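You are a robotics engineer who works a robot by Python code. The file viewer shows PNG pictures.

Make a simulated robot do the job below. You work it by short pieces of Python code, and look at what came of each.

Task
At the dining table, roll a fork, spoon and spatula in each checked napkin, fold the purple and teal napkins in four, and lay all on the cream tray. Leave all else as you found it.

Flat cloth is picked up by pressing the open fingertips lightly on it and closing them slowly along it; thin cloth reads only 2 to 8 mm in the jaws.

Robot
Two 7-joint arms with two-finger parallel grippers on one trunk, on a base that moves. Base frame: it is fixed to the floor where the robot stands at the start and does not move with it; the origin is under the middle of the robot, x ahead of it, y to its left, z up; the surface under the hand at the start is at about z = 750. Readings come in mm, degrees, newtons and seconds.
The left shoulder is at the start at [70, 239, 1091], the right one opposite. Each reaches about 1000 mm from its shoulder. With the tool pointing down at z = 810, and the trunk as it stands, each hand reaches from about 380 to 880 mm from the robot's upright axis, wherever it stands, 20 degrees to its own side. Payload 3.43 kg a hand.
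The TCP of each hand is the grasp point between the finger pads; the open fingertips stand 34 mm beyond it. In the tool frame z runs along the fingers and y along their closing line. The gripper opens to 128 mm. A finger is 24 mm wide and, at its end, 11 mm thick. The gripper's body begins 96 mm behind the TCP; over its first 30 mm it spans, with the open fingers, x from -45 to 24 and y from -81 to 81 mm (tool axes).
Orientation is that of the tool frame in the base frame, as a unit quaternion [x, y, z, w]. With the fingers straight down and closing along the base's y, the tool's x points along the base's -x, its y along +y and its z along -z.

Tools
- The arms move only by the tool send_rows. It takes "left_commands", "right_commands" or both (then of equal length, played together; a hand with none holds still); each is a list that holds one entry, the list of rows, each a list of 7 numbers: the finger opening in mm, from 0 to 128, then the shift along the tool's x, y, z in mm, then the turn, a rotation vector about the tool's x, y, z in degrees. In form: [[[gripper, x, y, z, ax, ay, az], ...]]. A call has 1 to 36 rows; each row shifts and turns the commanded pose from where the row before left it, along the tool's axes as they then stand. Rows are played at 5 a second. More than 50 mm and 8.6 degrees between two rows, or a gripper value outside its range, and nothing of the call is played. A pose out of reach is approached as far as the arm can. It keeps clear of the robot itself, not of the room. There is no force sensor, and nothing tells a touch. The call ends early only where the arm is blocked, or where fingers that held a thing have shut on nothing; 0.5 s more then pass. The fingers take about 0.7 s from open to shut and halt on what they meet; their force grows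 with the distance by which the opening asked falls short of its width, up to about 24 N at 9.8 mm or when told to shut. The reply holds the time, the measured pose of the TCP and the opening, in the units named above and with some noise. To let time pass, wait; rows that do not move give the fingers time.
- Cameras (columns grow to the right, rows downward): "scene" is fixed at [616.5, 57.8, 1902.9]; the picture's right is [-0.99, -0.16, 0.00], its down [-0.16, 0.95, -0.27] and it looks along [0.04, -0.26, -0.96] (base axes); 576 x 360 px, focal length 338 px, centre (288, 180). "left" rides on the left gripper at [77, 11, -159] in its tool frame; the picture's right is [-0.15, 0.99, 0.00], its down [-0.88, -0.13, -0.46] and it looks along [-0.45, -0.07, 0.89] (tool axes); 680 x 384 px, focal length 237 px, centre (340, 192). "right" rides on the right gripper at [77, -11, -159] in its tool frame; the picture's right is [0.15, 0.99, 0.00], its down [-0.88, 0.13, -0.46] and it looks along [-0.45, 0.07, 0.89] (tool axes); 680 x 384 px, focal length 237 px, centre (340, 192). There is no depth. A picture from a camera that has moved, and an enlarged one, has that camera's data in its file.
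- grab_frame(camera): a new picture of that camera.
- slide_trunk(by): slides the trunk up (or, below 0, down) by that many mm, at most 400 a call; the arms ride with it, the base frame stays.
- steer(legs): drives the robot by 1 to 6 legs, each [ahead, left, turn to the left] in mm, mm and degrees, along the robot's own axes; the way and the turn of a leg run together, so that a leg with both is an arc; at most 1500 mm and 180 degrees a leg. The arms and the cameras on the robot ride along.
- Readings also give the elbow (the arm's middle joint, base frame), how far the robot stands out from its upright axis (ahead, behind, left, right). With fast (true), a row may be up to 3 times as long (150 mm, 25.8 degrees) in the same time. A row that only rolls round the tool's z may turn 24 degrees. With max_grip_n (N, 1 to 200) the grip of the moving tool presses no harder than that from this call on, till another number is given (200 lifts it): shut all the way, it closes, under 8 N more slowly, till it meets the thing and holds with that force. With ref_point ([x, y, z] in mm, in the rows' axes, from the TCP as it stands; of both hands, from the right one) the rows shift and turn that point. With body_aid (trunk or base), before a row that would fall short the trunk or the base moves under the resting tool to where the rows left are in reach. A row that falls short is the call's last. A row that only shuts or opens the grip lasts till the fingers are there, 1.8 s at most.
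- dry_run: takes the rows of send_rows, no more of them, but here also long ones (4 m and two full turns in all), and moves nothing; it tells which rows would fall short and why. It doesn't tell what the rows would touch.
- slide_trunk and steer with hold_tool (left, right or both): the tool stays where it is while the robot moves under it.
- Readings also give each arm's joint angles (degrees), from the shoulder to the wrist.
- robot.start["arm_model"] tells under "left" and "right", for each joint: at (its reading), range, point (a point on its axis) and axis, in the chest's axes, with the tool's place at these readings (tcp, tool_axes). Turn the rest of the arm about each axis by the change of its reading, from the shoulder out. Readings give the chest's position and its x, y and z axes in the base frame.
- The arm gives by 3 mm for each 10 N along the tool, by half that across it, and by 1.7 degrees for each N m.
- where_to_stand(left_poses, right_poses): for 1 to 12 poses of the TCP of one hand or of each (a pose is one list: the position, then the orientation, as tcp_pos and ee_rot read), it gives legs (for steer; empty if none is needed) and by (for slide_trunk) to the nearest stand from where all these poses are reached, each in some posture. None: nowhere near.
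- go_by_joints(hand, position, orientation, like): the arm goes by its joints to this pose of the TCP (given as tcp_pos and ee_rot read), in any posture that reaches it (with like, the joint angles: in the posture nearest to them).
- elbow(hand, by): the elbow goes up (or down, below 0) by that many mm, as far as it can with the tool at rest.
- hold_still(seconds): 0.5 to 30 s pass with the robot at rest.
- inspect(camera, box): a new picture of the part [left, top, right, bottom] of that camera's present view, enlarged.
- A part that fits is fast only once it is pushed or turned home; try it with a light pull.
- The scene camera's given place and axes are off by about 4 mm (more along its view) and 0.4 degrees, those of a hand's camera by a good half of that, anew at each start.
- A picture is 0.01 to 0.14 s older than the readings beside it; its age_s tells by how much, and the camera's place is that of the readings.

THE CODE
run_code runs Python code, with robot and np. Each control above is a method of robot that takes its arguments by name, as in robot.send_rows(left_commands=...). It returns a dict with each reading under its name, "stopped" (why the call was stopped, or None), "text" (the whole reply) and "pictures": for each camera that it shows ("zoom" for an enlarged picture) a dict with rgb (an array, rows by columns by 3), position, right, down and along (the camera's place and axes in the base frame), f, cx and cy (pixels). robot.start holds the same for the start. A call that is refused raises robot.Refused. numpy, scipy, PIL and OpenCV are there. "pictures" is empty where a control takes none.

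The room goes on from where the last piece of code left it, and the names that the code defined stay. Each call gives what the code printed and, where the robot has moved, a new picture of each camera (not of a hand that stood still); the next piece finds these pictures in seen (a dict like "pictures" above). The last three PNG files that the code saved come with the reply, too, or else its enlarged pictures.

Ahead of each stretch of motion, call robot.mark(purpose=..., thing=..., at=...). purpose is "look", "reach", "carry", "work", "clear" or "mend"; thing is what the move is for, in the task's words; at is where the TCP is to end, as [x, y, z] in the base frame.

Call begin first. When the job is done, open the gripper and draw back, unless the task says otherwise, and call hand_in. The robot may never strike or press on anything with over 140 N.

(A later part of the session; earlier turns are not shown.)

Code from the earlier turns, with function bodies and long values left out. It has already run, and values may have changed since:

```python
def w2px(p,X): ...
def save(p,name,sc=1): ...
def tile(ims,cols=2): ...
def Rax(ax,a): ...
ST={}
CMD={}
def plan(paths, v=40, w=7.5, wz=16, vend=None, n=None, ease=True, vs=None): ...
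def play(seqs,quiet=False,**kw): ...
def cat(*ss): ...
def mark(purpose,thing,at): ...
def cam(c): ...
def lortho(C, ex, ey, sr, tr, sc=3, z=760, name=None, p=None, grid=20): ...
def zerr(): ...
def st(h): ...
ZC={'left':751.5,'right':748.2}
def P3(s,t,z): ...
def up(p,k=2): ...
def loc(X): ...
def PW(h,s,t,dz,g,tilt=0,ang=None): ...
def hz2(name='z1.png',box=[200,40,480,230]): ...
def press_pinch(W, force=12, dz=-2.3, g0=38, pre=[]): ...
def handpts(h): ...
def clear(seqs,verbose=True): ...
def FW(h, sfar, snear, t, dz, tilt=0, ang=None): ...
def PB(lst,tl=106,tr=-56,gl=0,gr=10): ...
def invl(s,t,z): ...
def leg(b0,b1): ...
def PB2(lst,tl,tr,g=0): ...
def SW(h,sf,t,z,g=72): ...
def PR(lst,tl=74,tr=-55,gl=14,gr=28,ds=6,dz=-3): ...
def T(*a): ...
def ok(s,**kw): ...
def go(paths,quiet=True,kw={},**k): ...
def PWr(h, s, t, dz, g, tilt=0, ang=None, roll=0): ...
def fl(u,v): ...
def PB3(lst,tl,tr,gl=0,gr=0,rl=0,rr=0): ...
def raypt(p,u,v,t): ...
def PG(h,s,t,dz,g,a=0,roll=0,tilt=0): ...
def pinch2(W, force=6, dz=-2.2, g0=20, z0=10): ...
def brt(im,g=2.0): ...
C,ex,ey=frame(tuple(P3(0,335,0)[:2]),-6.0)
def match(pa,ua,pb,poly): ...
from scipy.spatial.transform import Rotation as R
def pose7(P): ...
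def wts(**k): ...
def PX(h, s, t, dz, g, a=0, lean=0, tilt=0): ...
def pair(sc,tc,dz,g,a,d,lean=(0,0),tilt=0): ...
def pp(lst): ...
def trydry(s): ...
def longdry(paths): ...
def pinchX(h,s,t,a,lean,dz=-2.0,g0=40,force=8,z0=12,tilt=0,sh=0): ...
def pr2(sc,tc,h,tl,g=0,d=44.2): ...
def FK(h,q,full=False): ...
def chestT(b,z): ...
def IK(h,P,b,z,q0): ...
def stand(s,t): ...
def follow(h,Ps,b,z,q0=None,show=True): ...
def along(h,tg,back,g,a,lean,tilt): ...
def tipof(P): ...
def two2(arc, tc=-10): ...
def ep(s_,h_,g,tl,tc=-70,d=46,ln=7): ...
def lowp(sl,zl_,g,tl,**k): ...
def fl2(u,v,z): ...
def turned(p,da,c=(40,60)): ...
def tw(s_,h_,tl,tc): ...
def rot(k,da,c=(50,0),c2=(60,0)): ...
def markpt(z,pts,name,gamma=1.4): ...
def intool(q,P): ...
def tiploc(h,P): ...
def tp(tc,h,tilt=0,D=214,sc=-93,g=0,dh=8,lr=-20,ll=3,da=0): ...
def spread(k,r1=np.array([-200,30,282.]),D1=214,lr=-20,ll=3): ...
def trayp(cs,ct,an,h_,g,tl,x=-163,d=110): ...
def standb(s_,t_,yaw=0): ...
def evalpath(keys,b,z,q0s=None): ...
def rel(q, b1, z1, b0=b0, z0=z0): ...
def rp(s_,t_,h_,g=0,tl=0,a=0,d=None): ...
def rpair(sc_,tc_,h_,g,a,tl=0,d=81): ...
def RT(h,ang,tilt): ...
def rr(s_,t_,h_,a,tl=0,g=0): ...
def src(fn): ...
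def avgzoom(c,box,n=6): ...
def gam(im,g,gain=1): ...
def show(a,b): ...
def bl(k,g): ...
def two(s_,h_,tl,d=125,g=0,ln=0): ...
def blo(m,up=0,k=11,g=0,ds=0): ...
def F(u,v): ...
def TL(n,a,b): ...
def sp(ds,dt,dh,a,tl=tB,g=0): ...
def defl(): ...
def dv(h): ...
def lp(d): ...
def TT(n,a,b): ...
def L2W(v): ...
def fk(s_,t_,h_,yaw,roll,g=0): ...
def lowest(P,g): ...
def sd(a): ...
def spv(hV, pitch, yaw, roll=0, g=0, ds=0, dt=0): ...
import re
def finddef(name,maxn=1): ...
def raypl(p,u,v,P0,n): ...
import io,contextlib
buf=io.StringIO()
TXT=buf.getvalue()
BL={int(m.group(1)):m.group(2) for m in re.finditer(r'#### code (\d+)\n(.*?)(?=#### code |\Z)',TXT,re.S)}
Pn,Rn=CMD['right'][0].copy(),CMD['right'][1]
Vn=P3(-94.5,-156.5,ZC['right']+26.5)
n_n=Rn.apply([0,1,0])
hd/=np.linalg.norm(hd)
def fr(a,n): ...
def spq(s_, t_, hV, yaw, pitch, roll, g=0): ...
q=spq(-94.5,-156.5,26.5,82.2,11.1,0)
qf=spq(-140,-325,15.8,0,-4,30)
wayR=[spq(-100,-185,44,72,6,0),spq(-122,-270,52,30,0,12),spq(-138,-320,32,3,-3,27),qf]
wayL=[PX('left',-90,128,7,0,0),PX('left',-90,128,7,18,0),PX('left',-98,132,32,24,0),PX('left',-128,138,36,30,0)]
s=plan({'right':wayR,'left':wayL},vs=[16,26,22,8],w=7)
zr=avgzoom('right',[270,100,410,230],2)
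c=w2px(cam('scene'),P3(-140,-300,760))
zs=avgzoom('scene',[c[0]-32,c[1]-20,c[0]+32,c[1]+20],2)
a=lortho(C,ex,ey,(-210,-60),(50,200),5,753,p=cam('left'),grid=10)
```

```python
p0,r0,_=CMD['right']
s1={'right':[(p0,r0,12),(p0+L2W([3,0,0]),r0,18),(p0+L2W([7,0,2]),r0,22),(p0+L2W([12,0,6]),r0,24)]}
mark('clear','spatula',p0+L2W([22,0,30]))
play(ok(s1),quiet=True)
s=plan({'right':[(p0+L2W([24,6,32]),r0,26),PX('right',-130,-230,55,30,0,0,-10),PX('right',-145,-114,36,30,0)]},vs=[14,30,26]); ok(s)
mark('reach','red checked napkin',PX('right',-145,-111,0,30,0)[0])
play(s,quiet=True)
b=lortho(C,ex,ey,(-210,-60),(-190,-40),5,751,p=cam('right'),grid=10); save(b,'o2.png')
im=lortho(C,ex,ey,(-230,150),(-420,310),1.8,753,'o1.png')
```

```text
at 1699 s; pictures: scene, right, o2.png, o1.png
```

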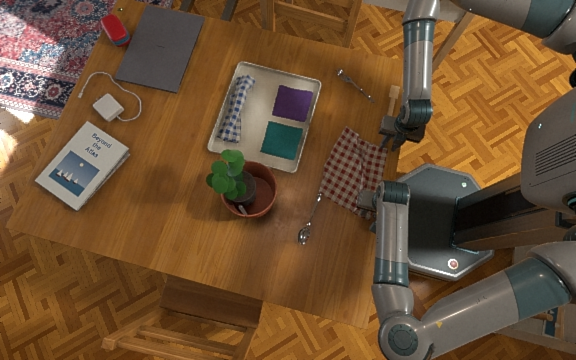

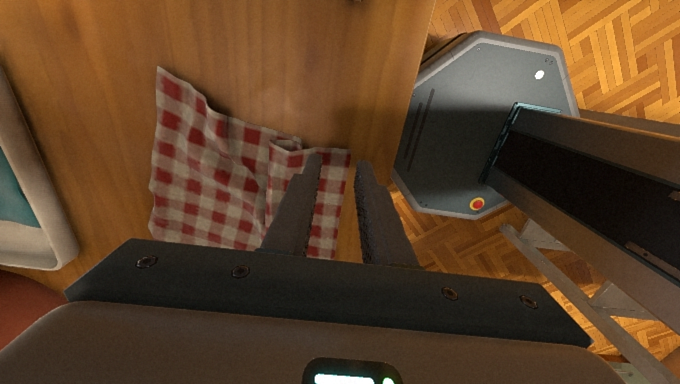

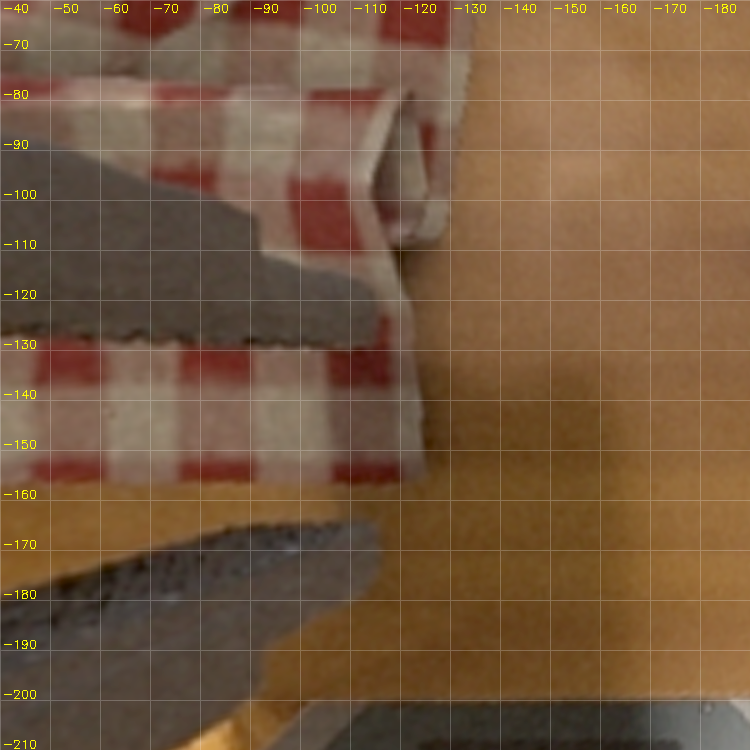

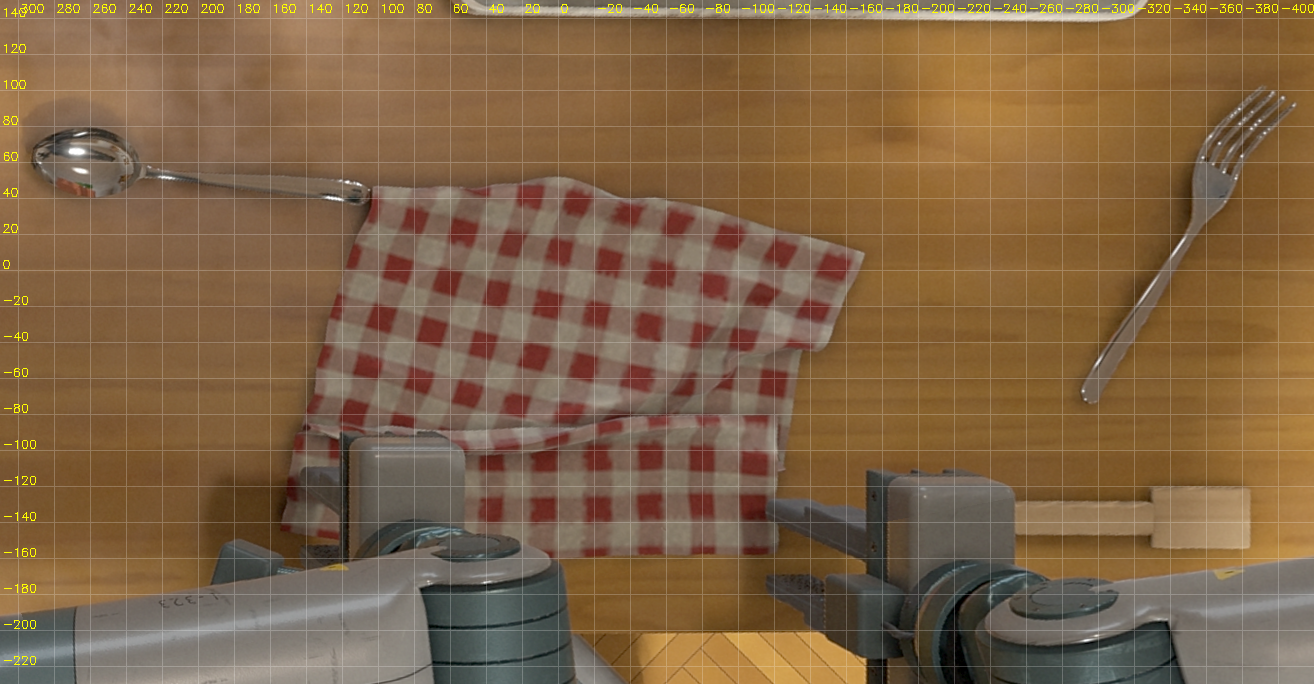

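```python
mark('mend','red checked napkin',PX('left',-130,136,-2,0,-7)[0])
pinch2({'left':(-129.5,136,-7,0),'right':(-140.5,-111,0,0)},force=8,dz=-2.3,g0=29,z0=10)
if 1.2<ST['left_opening']<5 and 1.2<ST['right_opening']<5:
    dN=123
    way=[{'left':PX('left',-126,134,30,0,-5),'right':PX('right',-134,-112,30,0,0)},pair(-75,-5,130,0,0,dN),pair(20,-35,240,0,0,dN),pair(108,-50,292,0,0,dN)]
    s=plan(pp(way),vs=[16,28,28,24]); ok(s); c=clear(s); assert c['left']['pot']>20 and c['left']['leaves']>20
    mark('mend','red checked napkin',way[-1]['left'][0])
    play(s,quiet=True); print(ST['left_opening'],ST['right_opening'])
c=w2px(cam('scene'),P3(90,-50,900))
zs=avgzoom('scene',[c[0]-80,c[1]-50,c[0]+80,c[1]+50],1); save(gam(zs['rgb'],0.8,1.3),'a1.png',2)
```

```text
{'left': (np.float64(751.4), np.float64(2.2)), 'right': (np.float64(749.0), np.float64(3.1))} 2.3 2.3
{'left': {'pot': 179, 'leaves': 128, 'body_z': 139}, 'right': {'pot': 316, 'leaves': 287, 'body_z': 135}}
2.3 2.0
at 1708 s; pictures: scene, right, left, a1.png
```

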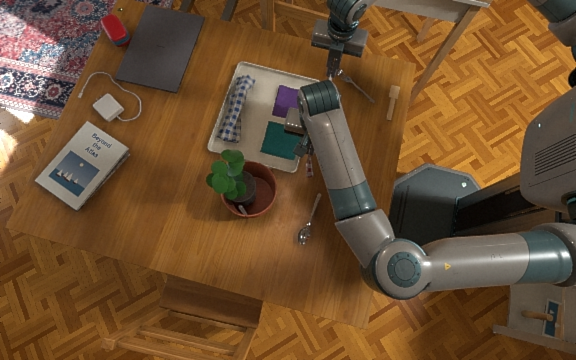

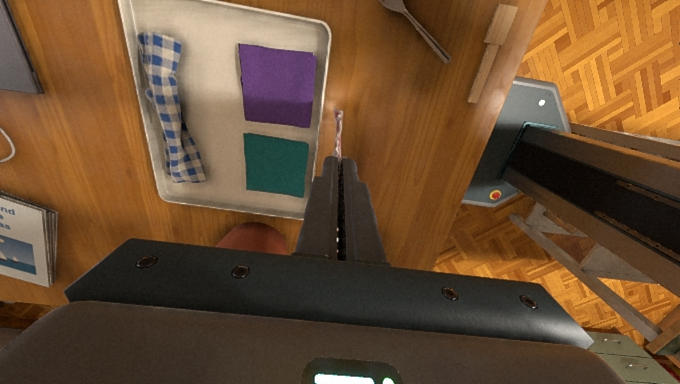

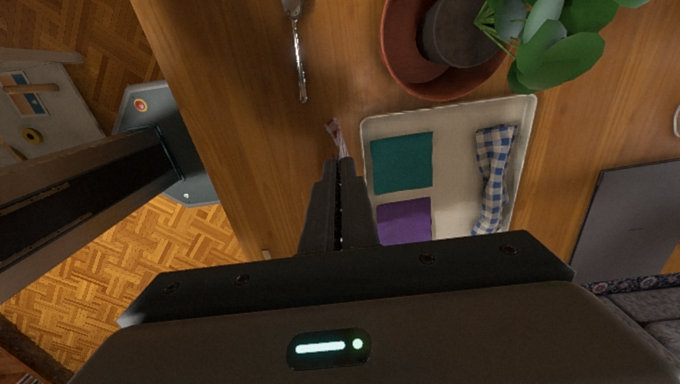

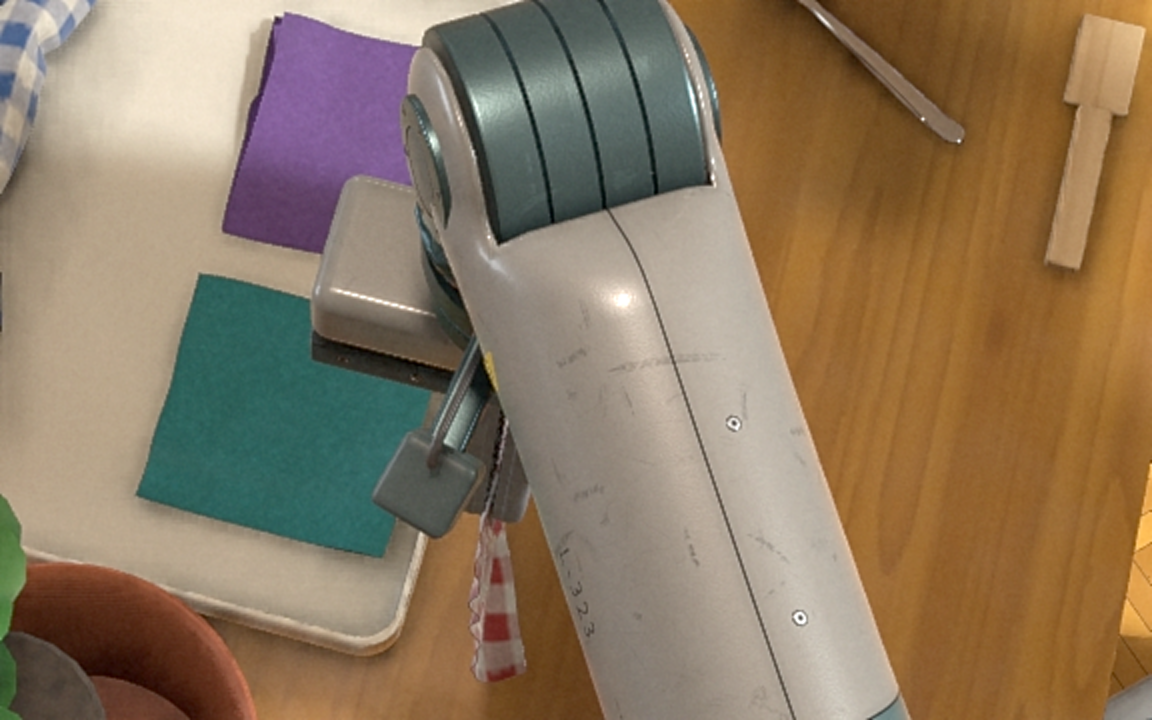

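```python
way=[pair(112,-50,262,0,0,dN),pair(88,-50,228,0,0,dN,(0,0),3),pair(-20,-50,130,0,0,dN,(0,0),8),pair(-120,-50,40,0,0,dN,(0,0),8),pair(-152,-50,12,0,0,dN,(0,0),2),pair(-158,-50,3,0,0,dN)]
s=plan(pp(way),vs=[18,22,28,26,16,7]); ok(s); clear(s)
mark('mend','red checked napkin',way[-1]['left'][0])
play(s,quiet=True); print(ST['left_opening'],ST['right_opening'],zerr())
im=lortho(C,ex,ey,(-230,150),(-420,310),1.8,753,'o1.png')
zl=avgzoom('left',[270,120,410,230],2); zr=avgzoom('right',[270,120,410,230],2); save(tile([gam(zl['rgb'],0.6,1.5),gam(zr['rgb'],0.6,1.5)]),'a2.png')
```

```text
{'left': {'pot': 133, 'leaves': 124, 'body_z': 134}, 'right': {'pot': 295, 'leaves': 276, 'body_z': 131}}
2.3 2.0 {'left': (np.float64(754.5), np.float64(0.0)), 'right': (np.float64(751.1), np.float64(-0.1))}
at 1716 s; pictures: scene, right, left, o1.png, a2.png
```

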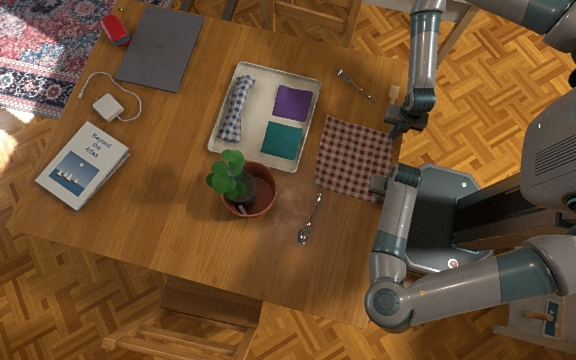

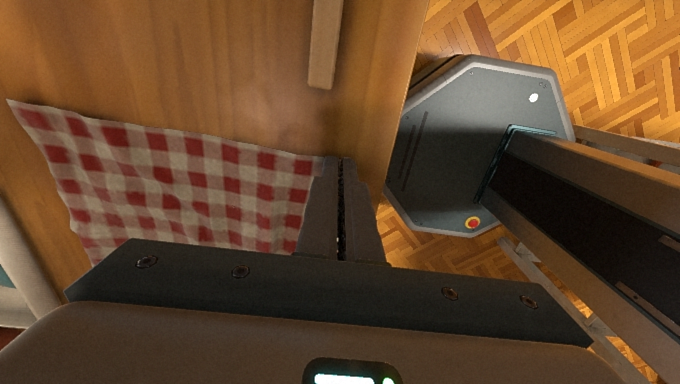

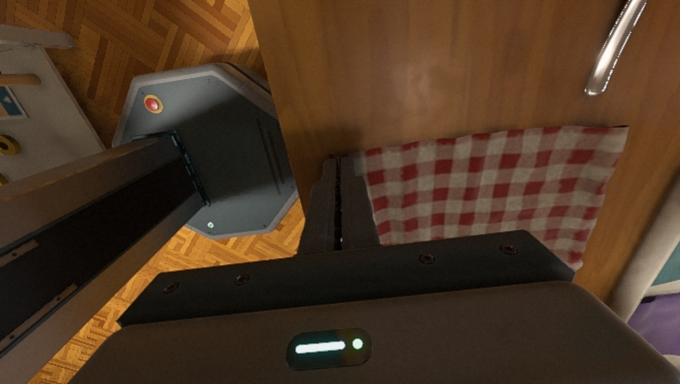

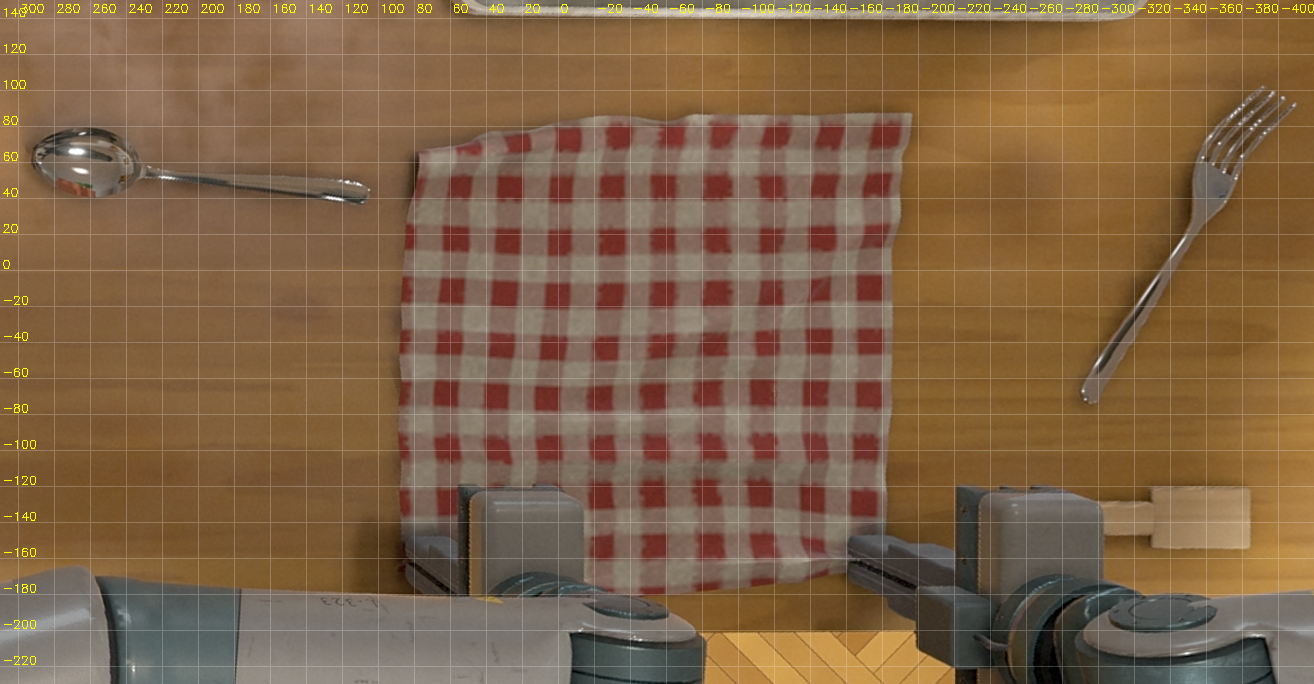

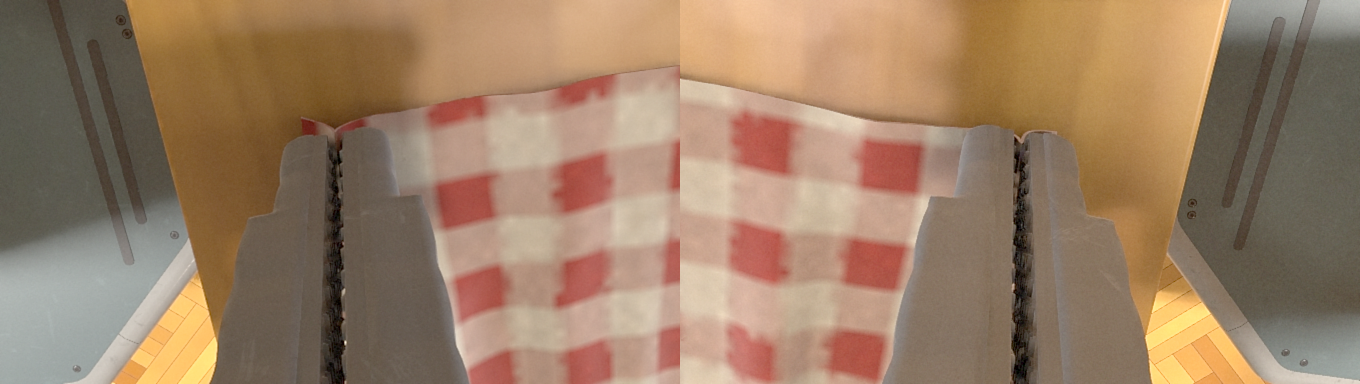

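```python
mark('clear','red checked napkin',pair(-170,-50,30,26,0,dN)['left'][0])
seq=[pair(-158,-50,(-0.8,-0.8),0,0,dN)]+[pair(-158-(g-2)/2,-50,(-0.8,-0.8),g,0,dN) for g in (13,19,25,25)]+[pair(-169,-50,4,25,0,dN),pair(-167,-50,14,25,0,dN)]
play(ok(pp(seq)),quiet=True,max_grip_n=200)
s=plan({'left':[PX('left',-150,85,45,26,0),PX('left',-20,180,62,26,-4),PX('left',52,205,42,26,-5.2)],
        'right':[PX('right',-150,-190,45,26,4),PX('right',-40,-305,62,26,44),PX('right',9,-341,42,26,57.8)]},vs=[22,36,24],w=8); ok(s); clear(s)
mark('reach','spoon and fork',PX('left',52,205,2,26,-5.2)[0])
play(s,quiet=True)
im=lortho(C,ex,ey,(-230,150),(-420,310),1.8,753,'o1.png')
zl=avgzoom('left',[250,40,430,230],2); zr=avgzoom('right',[250,40,430,230],2); save(tile([gam(zl['rgb'],0.7,1.4),gam(zr['rgb'],0.7,1.4)]),'a2.png',2)
a=lortho(C,ex,ey,(0,110),(150,310),4,760,p=cam('left'),grid=10); b=lortho(C,ex,ey,(-40,120),(-420,-290),4,760,p=cam('right'),grid=10); save(tile([a,b]),'o2.png')
```

```text
{'left': {'pot': 67, 'leaves': 118, 'body_z': 156}, 'right': {'pot': 384, 'leaves': 416, 'body_z': 153}}
at 1721 s; pictures: scene, right, left, o1.png, o2.png
```

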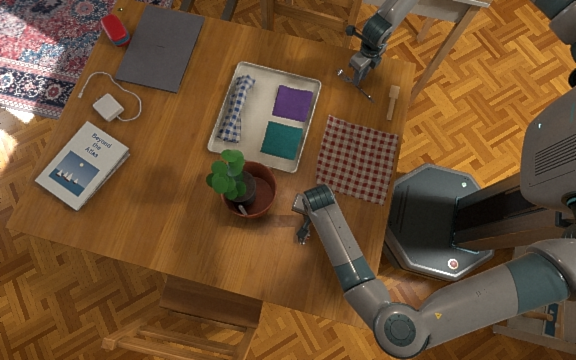

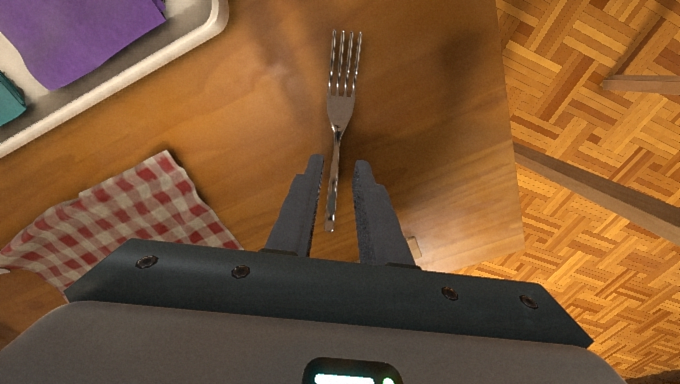

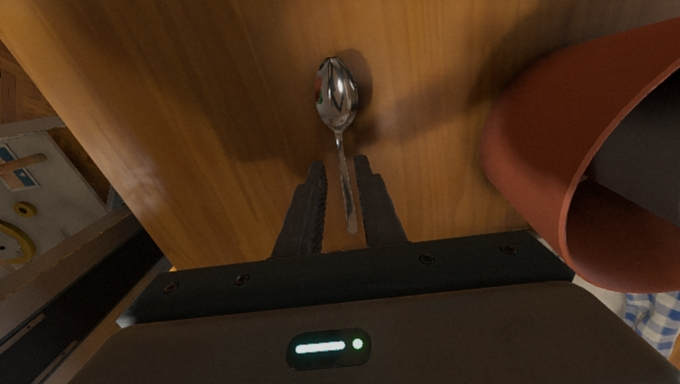

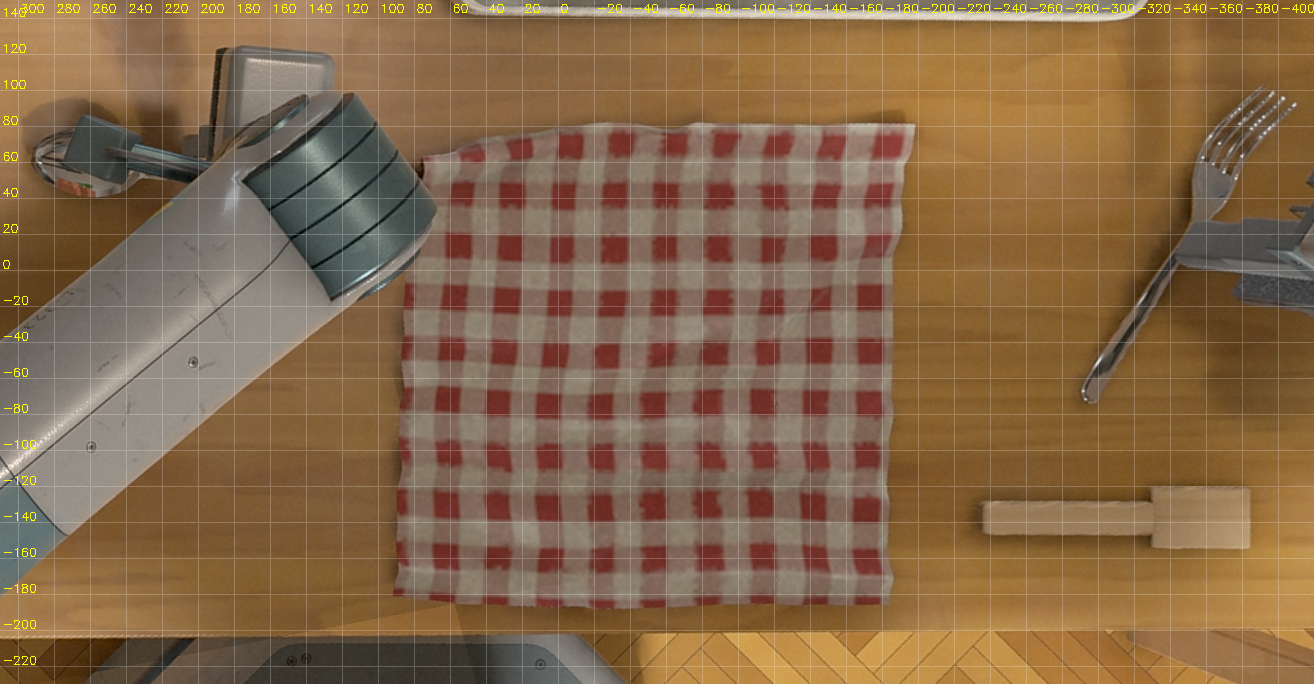

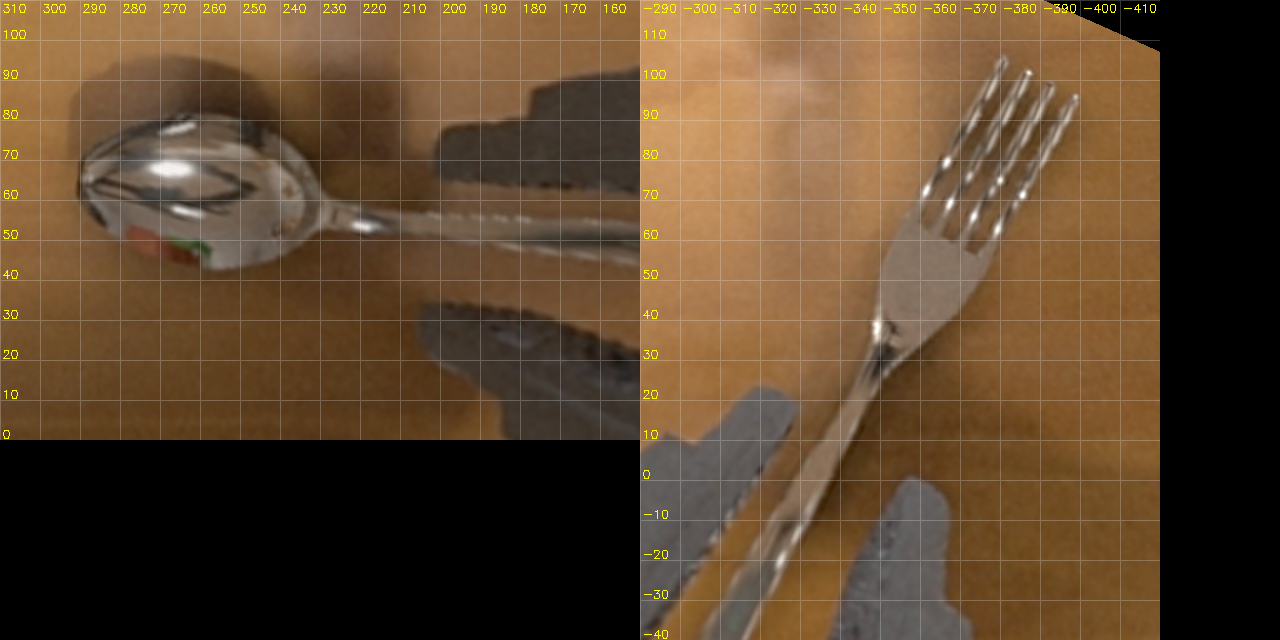

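```python
s=plan({'left':[PX('left',54.8,206,14,26,-5.5),PX('left',54.8,206,2,26,-5.5)],'right':[PX('right',10,-338.5,14,26,58),PX('right',10,-338.5,2,26,58)]},vs=[25,10])
s2={h:[(s[h][-1][0],s[h][-1][1],g) for g in (16,6,0,0)] for h in s}
mark('reach','spoon and fork',s['left'][-1][0])
play(ok(cat(s,s2)),quiet=True,max_grip_n=20); print(ST['left_opening'],ST['right_opening'],zerr())
s_c,t_c=-34,-49
if min(ST['left_opening'],ST['right_opening'])>2:
    s=plan({'right':[PX('right',9,-332,26,0,56),PX('right',-10,-230,46,0,26),PX('right',-21,-90,36,0,-2),PX('right',-22.2,-53,14,0,-4)],
            'left':[PX('left',52,205,22,0,-5.5),PX('left',25,198,40,0,-5),PX('left',-15,182,44,0,-4),PX('left',-35,165,44,0,-4)]},vs=[16,30,30,16],w=8); ok(s); clear(s)
    mark('carry','fork',PX('right',-22.2,-53,4,0,-4)[0])
    play(s,quiet=True); print(ST['left_opening'],ST['right_opening'])
im=lortho(C,ex,ey,(-200,110),(-260,280),2.4,760,'o1.png')
hz2('z1.png',[240,30,440,250])
```

```text
5.9 6.9 {'left': (np.float64(753.9), np.float64(0.4)), 'right': (np.float64(750.2), np.float64(0.0))}
{'right': {'pot': 202, 'leaves': 244, 'body_z': 140}, 'left': {'pot': 44, 'leaves': 116, 'body_z': 141}}
5.9 6.9
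at 1727 s; pictures: scene, right, left, o1.png, z1.png
```

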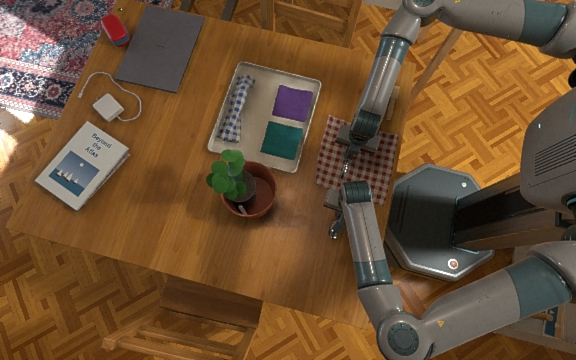

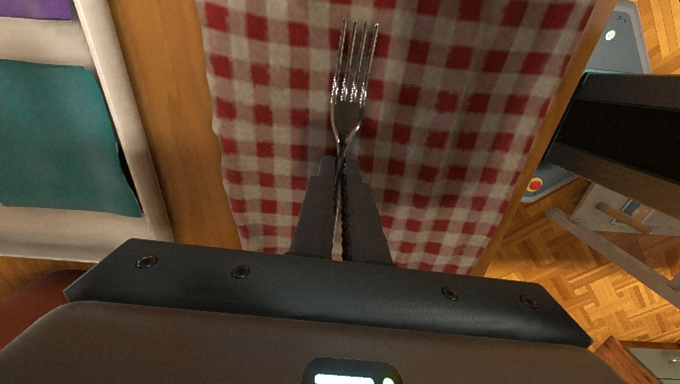

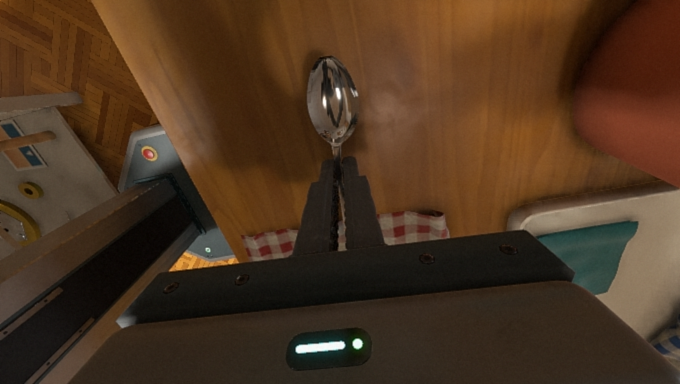

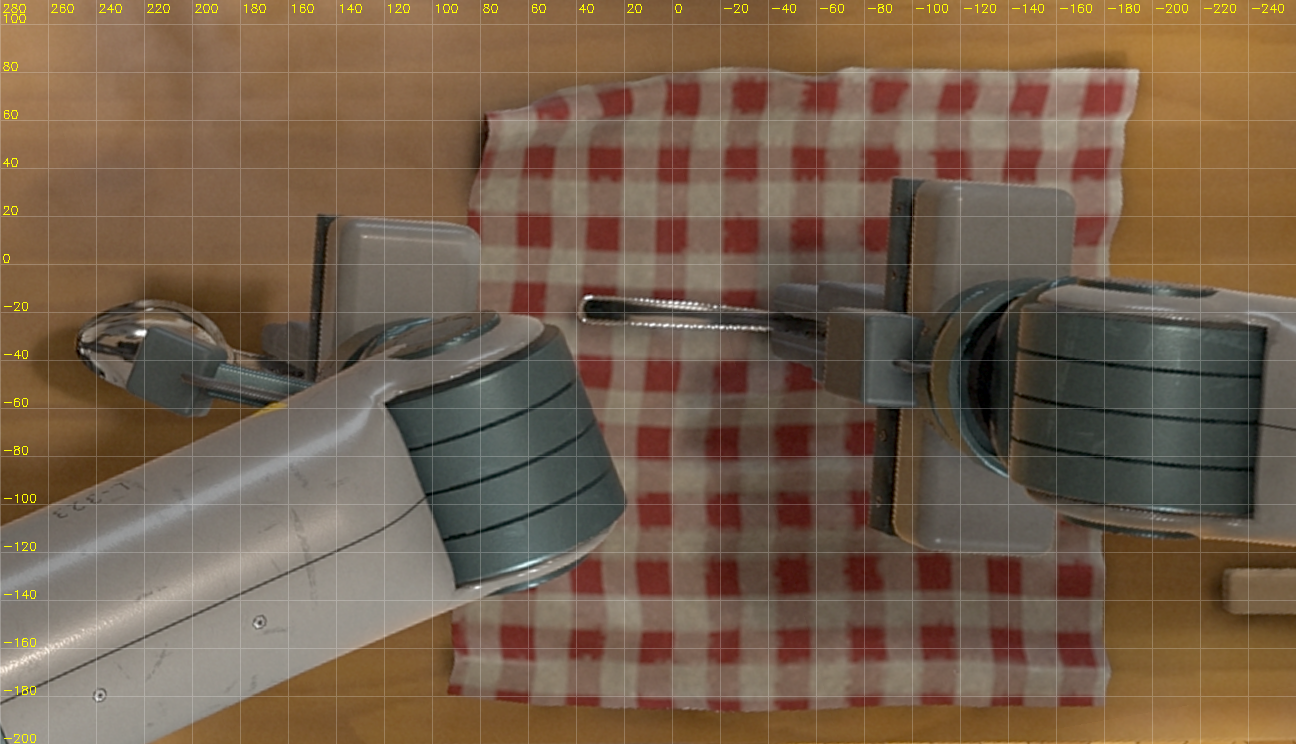

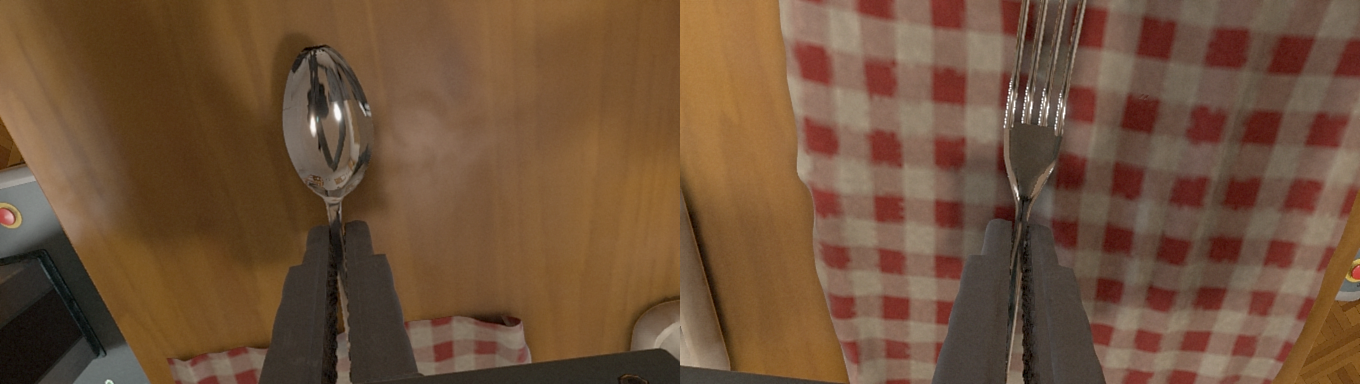

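```python
s=plan({'right':[PX('right',-22.2,-53,3.8,0,-4)]},v=6)
s=cat(s,{'right':[(s['right'][-1][0],s['right'][-1][1],g) for g in (14,20)]})
play(ok(s),quiet=True); print(zerr())
s=plan({'right':[PX('right',-24,-58,36,24,-4),PX('right',-80,-190,55,32,-2),PX('right',-128,-285,48,36,0),PX('right',-137.5,-303,34,36,0)],
        'left':[PX('left',-36,160,44,0,-4),PX('left',-42,70,42,0,-4),PX('left',-44,-15,30,0,-4),PX('left',-44,-30.5,17,0,-4)]},vs=[16,32,26,12],w=8); ok(s); clear(s)
mark('carry','spoon',PX('left',-44,-30.5,4,0,-4)[0])
play(s,quiet=True); print(ST['left_opening'],ST['right_opening'])
a=lortho(C,ex,ey,(-90,20),(-110,90),4,760,p=cam('left'),grid=10); b=lortho(C,ex,ey,(-190,-80),(-400,-220),4,757,p=cam('right'),grid=10); save(tile([a,b]),'o2.png')
im=lortho(C,ex,ey,(-200,110),(-260,280),2.4,760,'o1.png')
zl=avgzoom('left',[250,40,430,250],2); save(gam(zl['rgb'],0.7,1.4),'a2.png',2)
```

```text
{'left': (np.float64(795.7), np.float64(0.2)), 'right': (np.float64(752.0), np.float64(0.0))}
{'right': {'pot': 202, 'leaves': 245, 'body_z': 141}, 'left': {'pot': 137, 'leaves': 209, 'body_z': 148}}
5.9 34.6
at 1733 s; pictures: scene, right, left, o2.png, o1.png, a2.png
```

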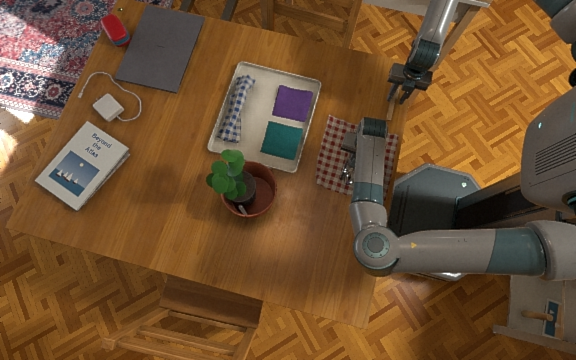

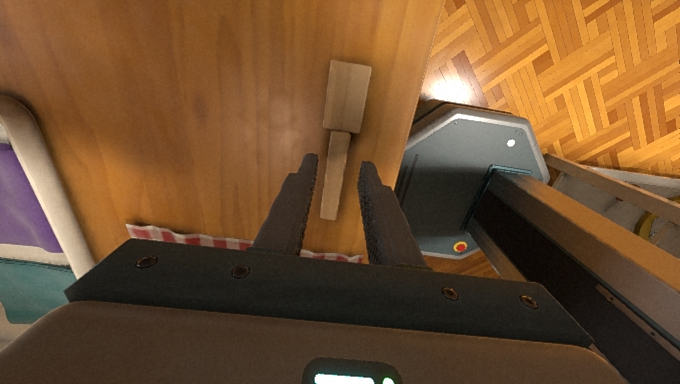

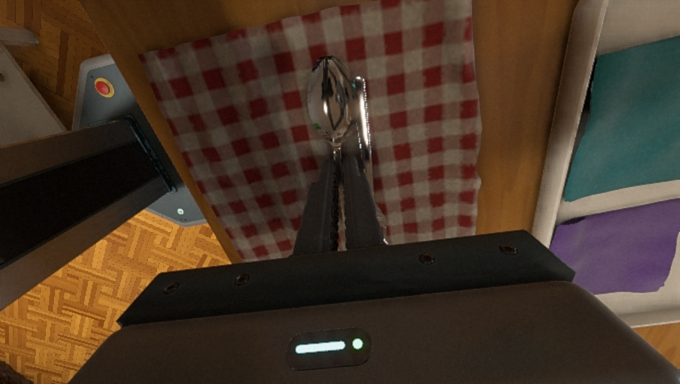

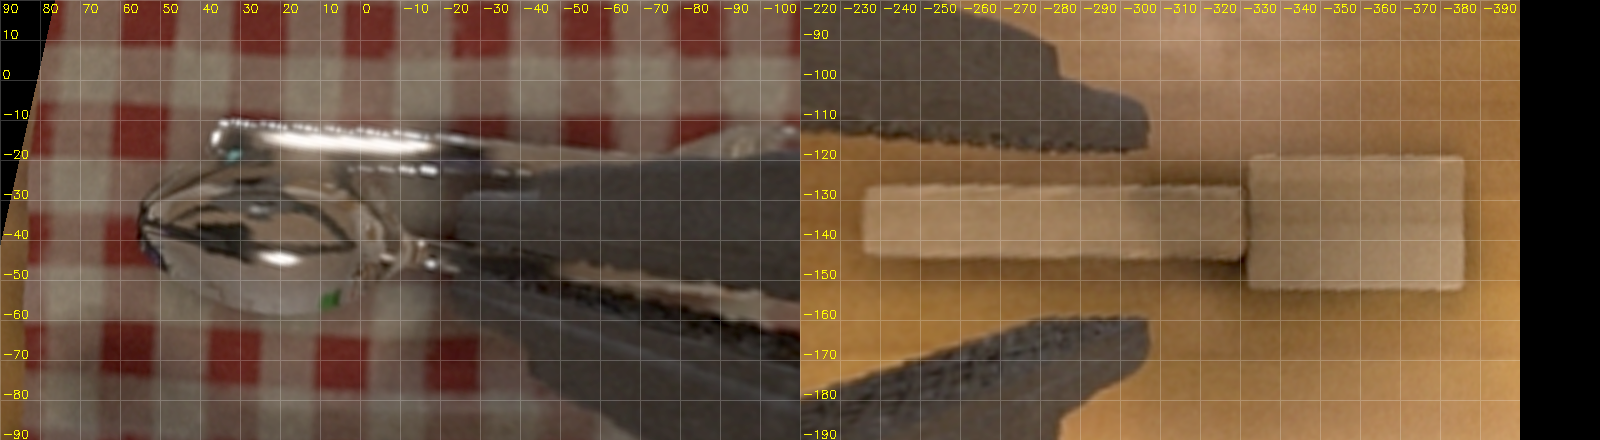

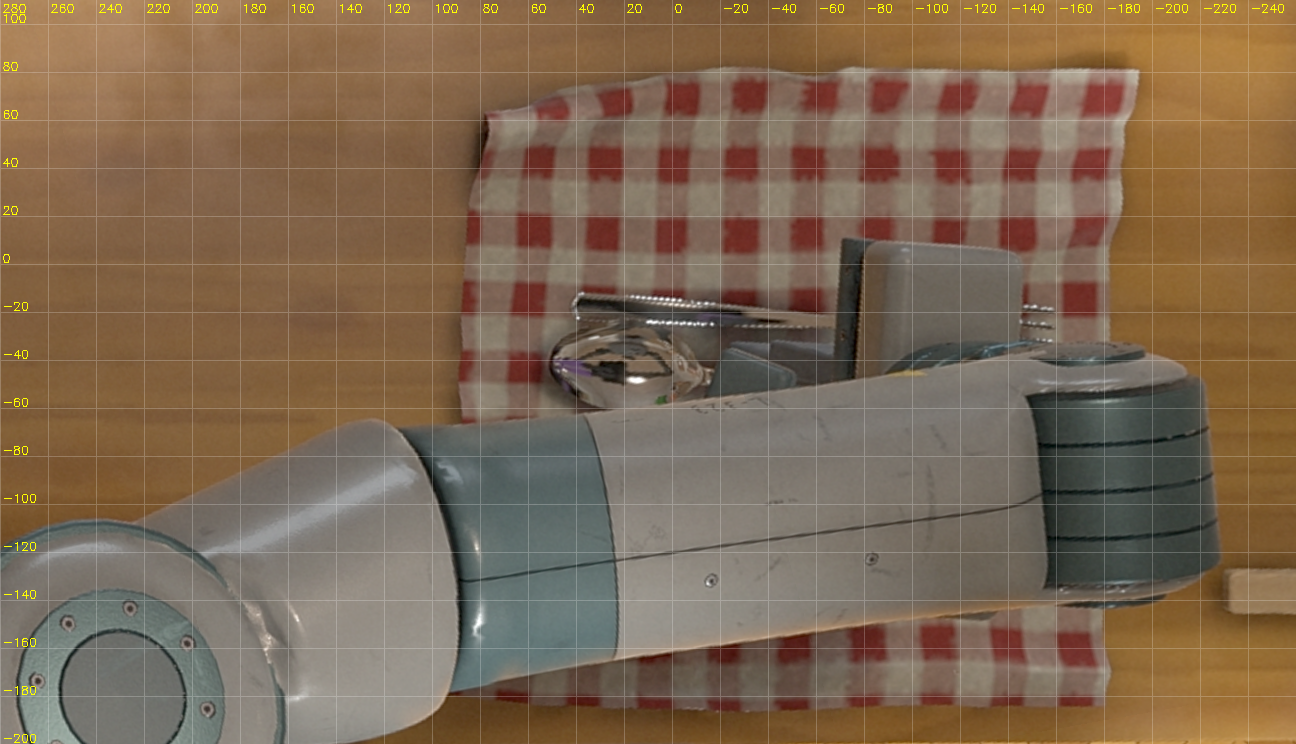

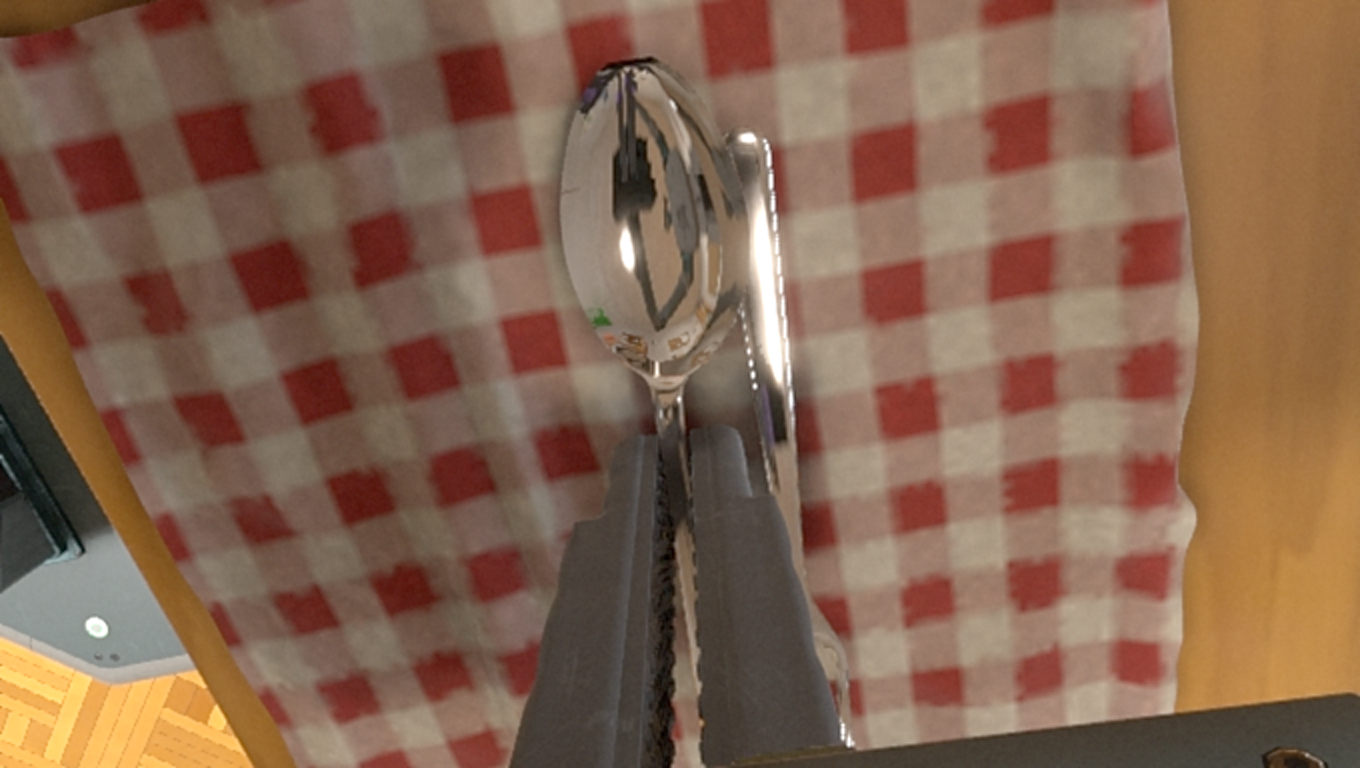

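```python
s=plan({'left':[PX('left',-43,-30.5,10,0,-4),PX('left',-42.6,-30.5,3.8,0,-4)],'right':[PX('right',-135.2,-304,14,36,0),PX('right',-135.2,-304,1.8,36,0)]},vs=[18,7])
s2={'left':[PX('left',-42.6,-30.5,3.8,12,-4),PX('left',-44,-30.5,3.8,15,-4),PX('left',-44,-30.5,4.5,15,-4),PX('left',-44,-30.5,9,15,-4)],'right':[PX('right',-135.2,-304,1.8,g,0) for g in (26,14,0,0)]}
mark('reach','spatula',s['right'][-1][0])
play(ok(cat(s,s2)),quiet=True,max_grip_n=16); print(ST['left_opening'],ST['right_opening'],zerr())
if 10<ST['right_opening']<22:
    s=plan({'left':[PX('left',-44,-26,38,16,-4),PX('left',-10,50,56,26,-2),PX('left',30,80,52,30,0),PX('left',46,78,46,30,0)],
            'right':[PX('right',-132,-300,26,0,0),PX('right',-80,-200,56,0,-2),PX('right',-38,-95,50,0,-3),PX('right',-33,-64,36,0,-3)]},vs=[16,30,26,14],w=8); ok(s); clear(s)
    mark('carry','spatula',PX('right',-33,-64,18,0,-3)[0])
    play(s,quiet=True); print(ST['left_opening'],ST['right_opening'])
im=lortho(C,ex,ey,(-120,110),(-220,140),3.4,760,'o1.png')
zr=avgzoom('right',[250,30,430,250],2); save(gam(zr['rgb'],0.7,1.4),'a2.png',2)
zl=avgzoom('left',[170,110,430,260],2); save(gam(zl['rgb'],0.7,1.4),'a3.png',2)
```

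```text
15.2 17.2 {'left': (np.float64(760.7), np.float64(0.2)), 'right': (np.float64(749.3), np.float64(-0.7))}
{'left': {'pot': 86, 'leaves': 139, 'body_z': 150}, 'right': {'pot': 220, 'leaves': 259, 'body_z': 137}}
29.0 17.2
at 1739 s; pictures: scene, right, left, o1.png, a2.png, a3.png
```

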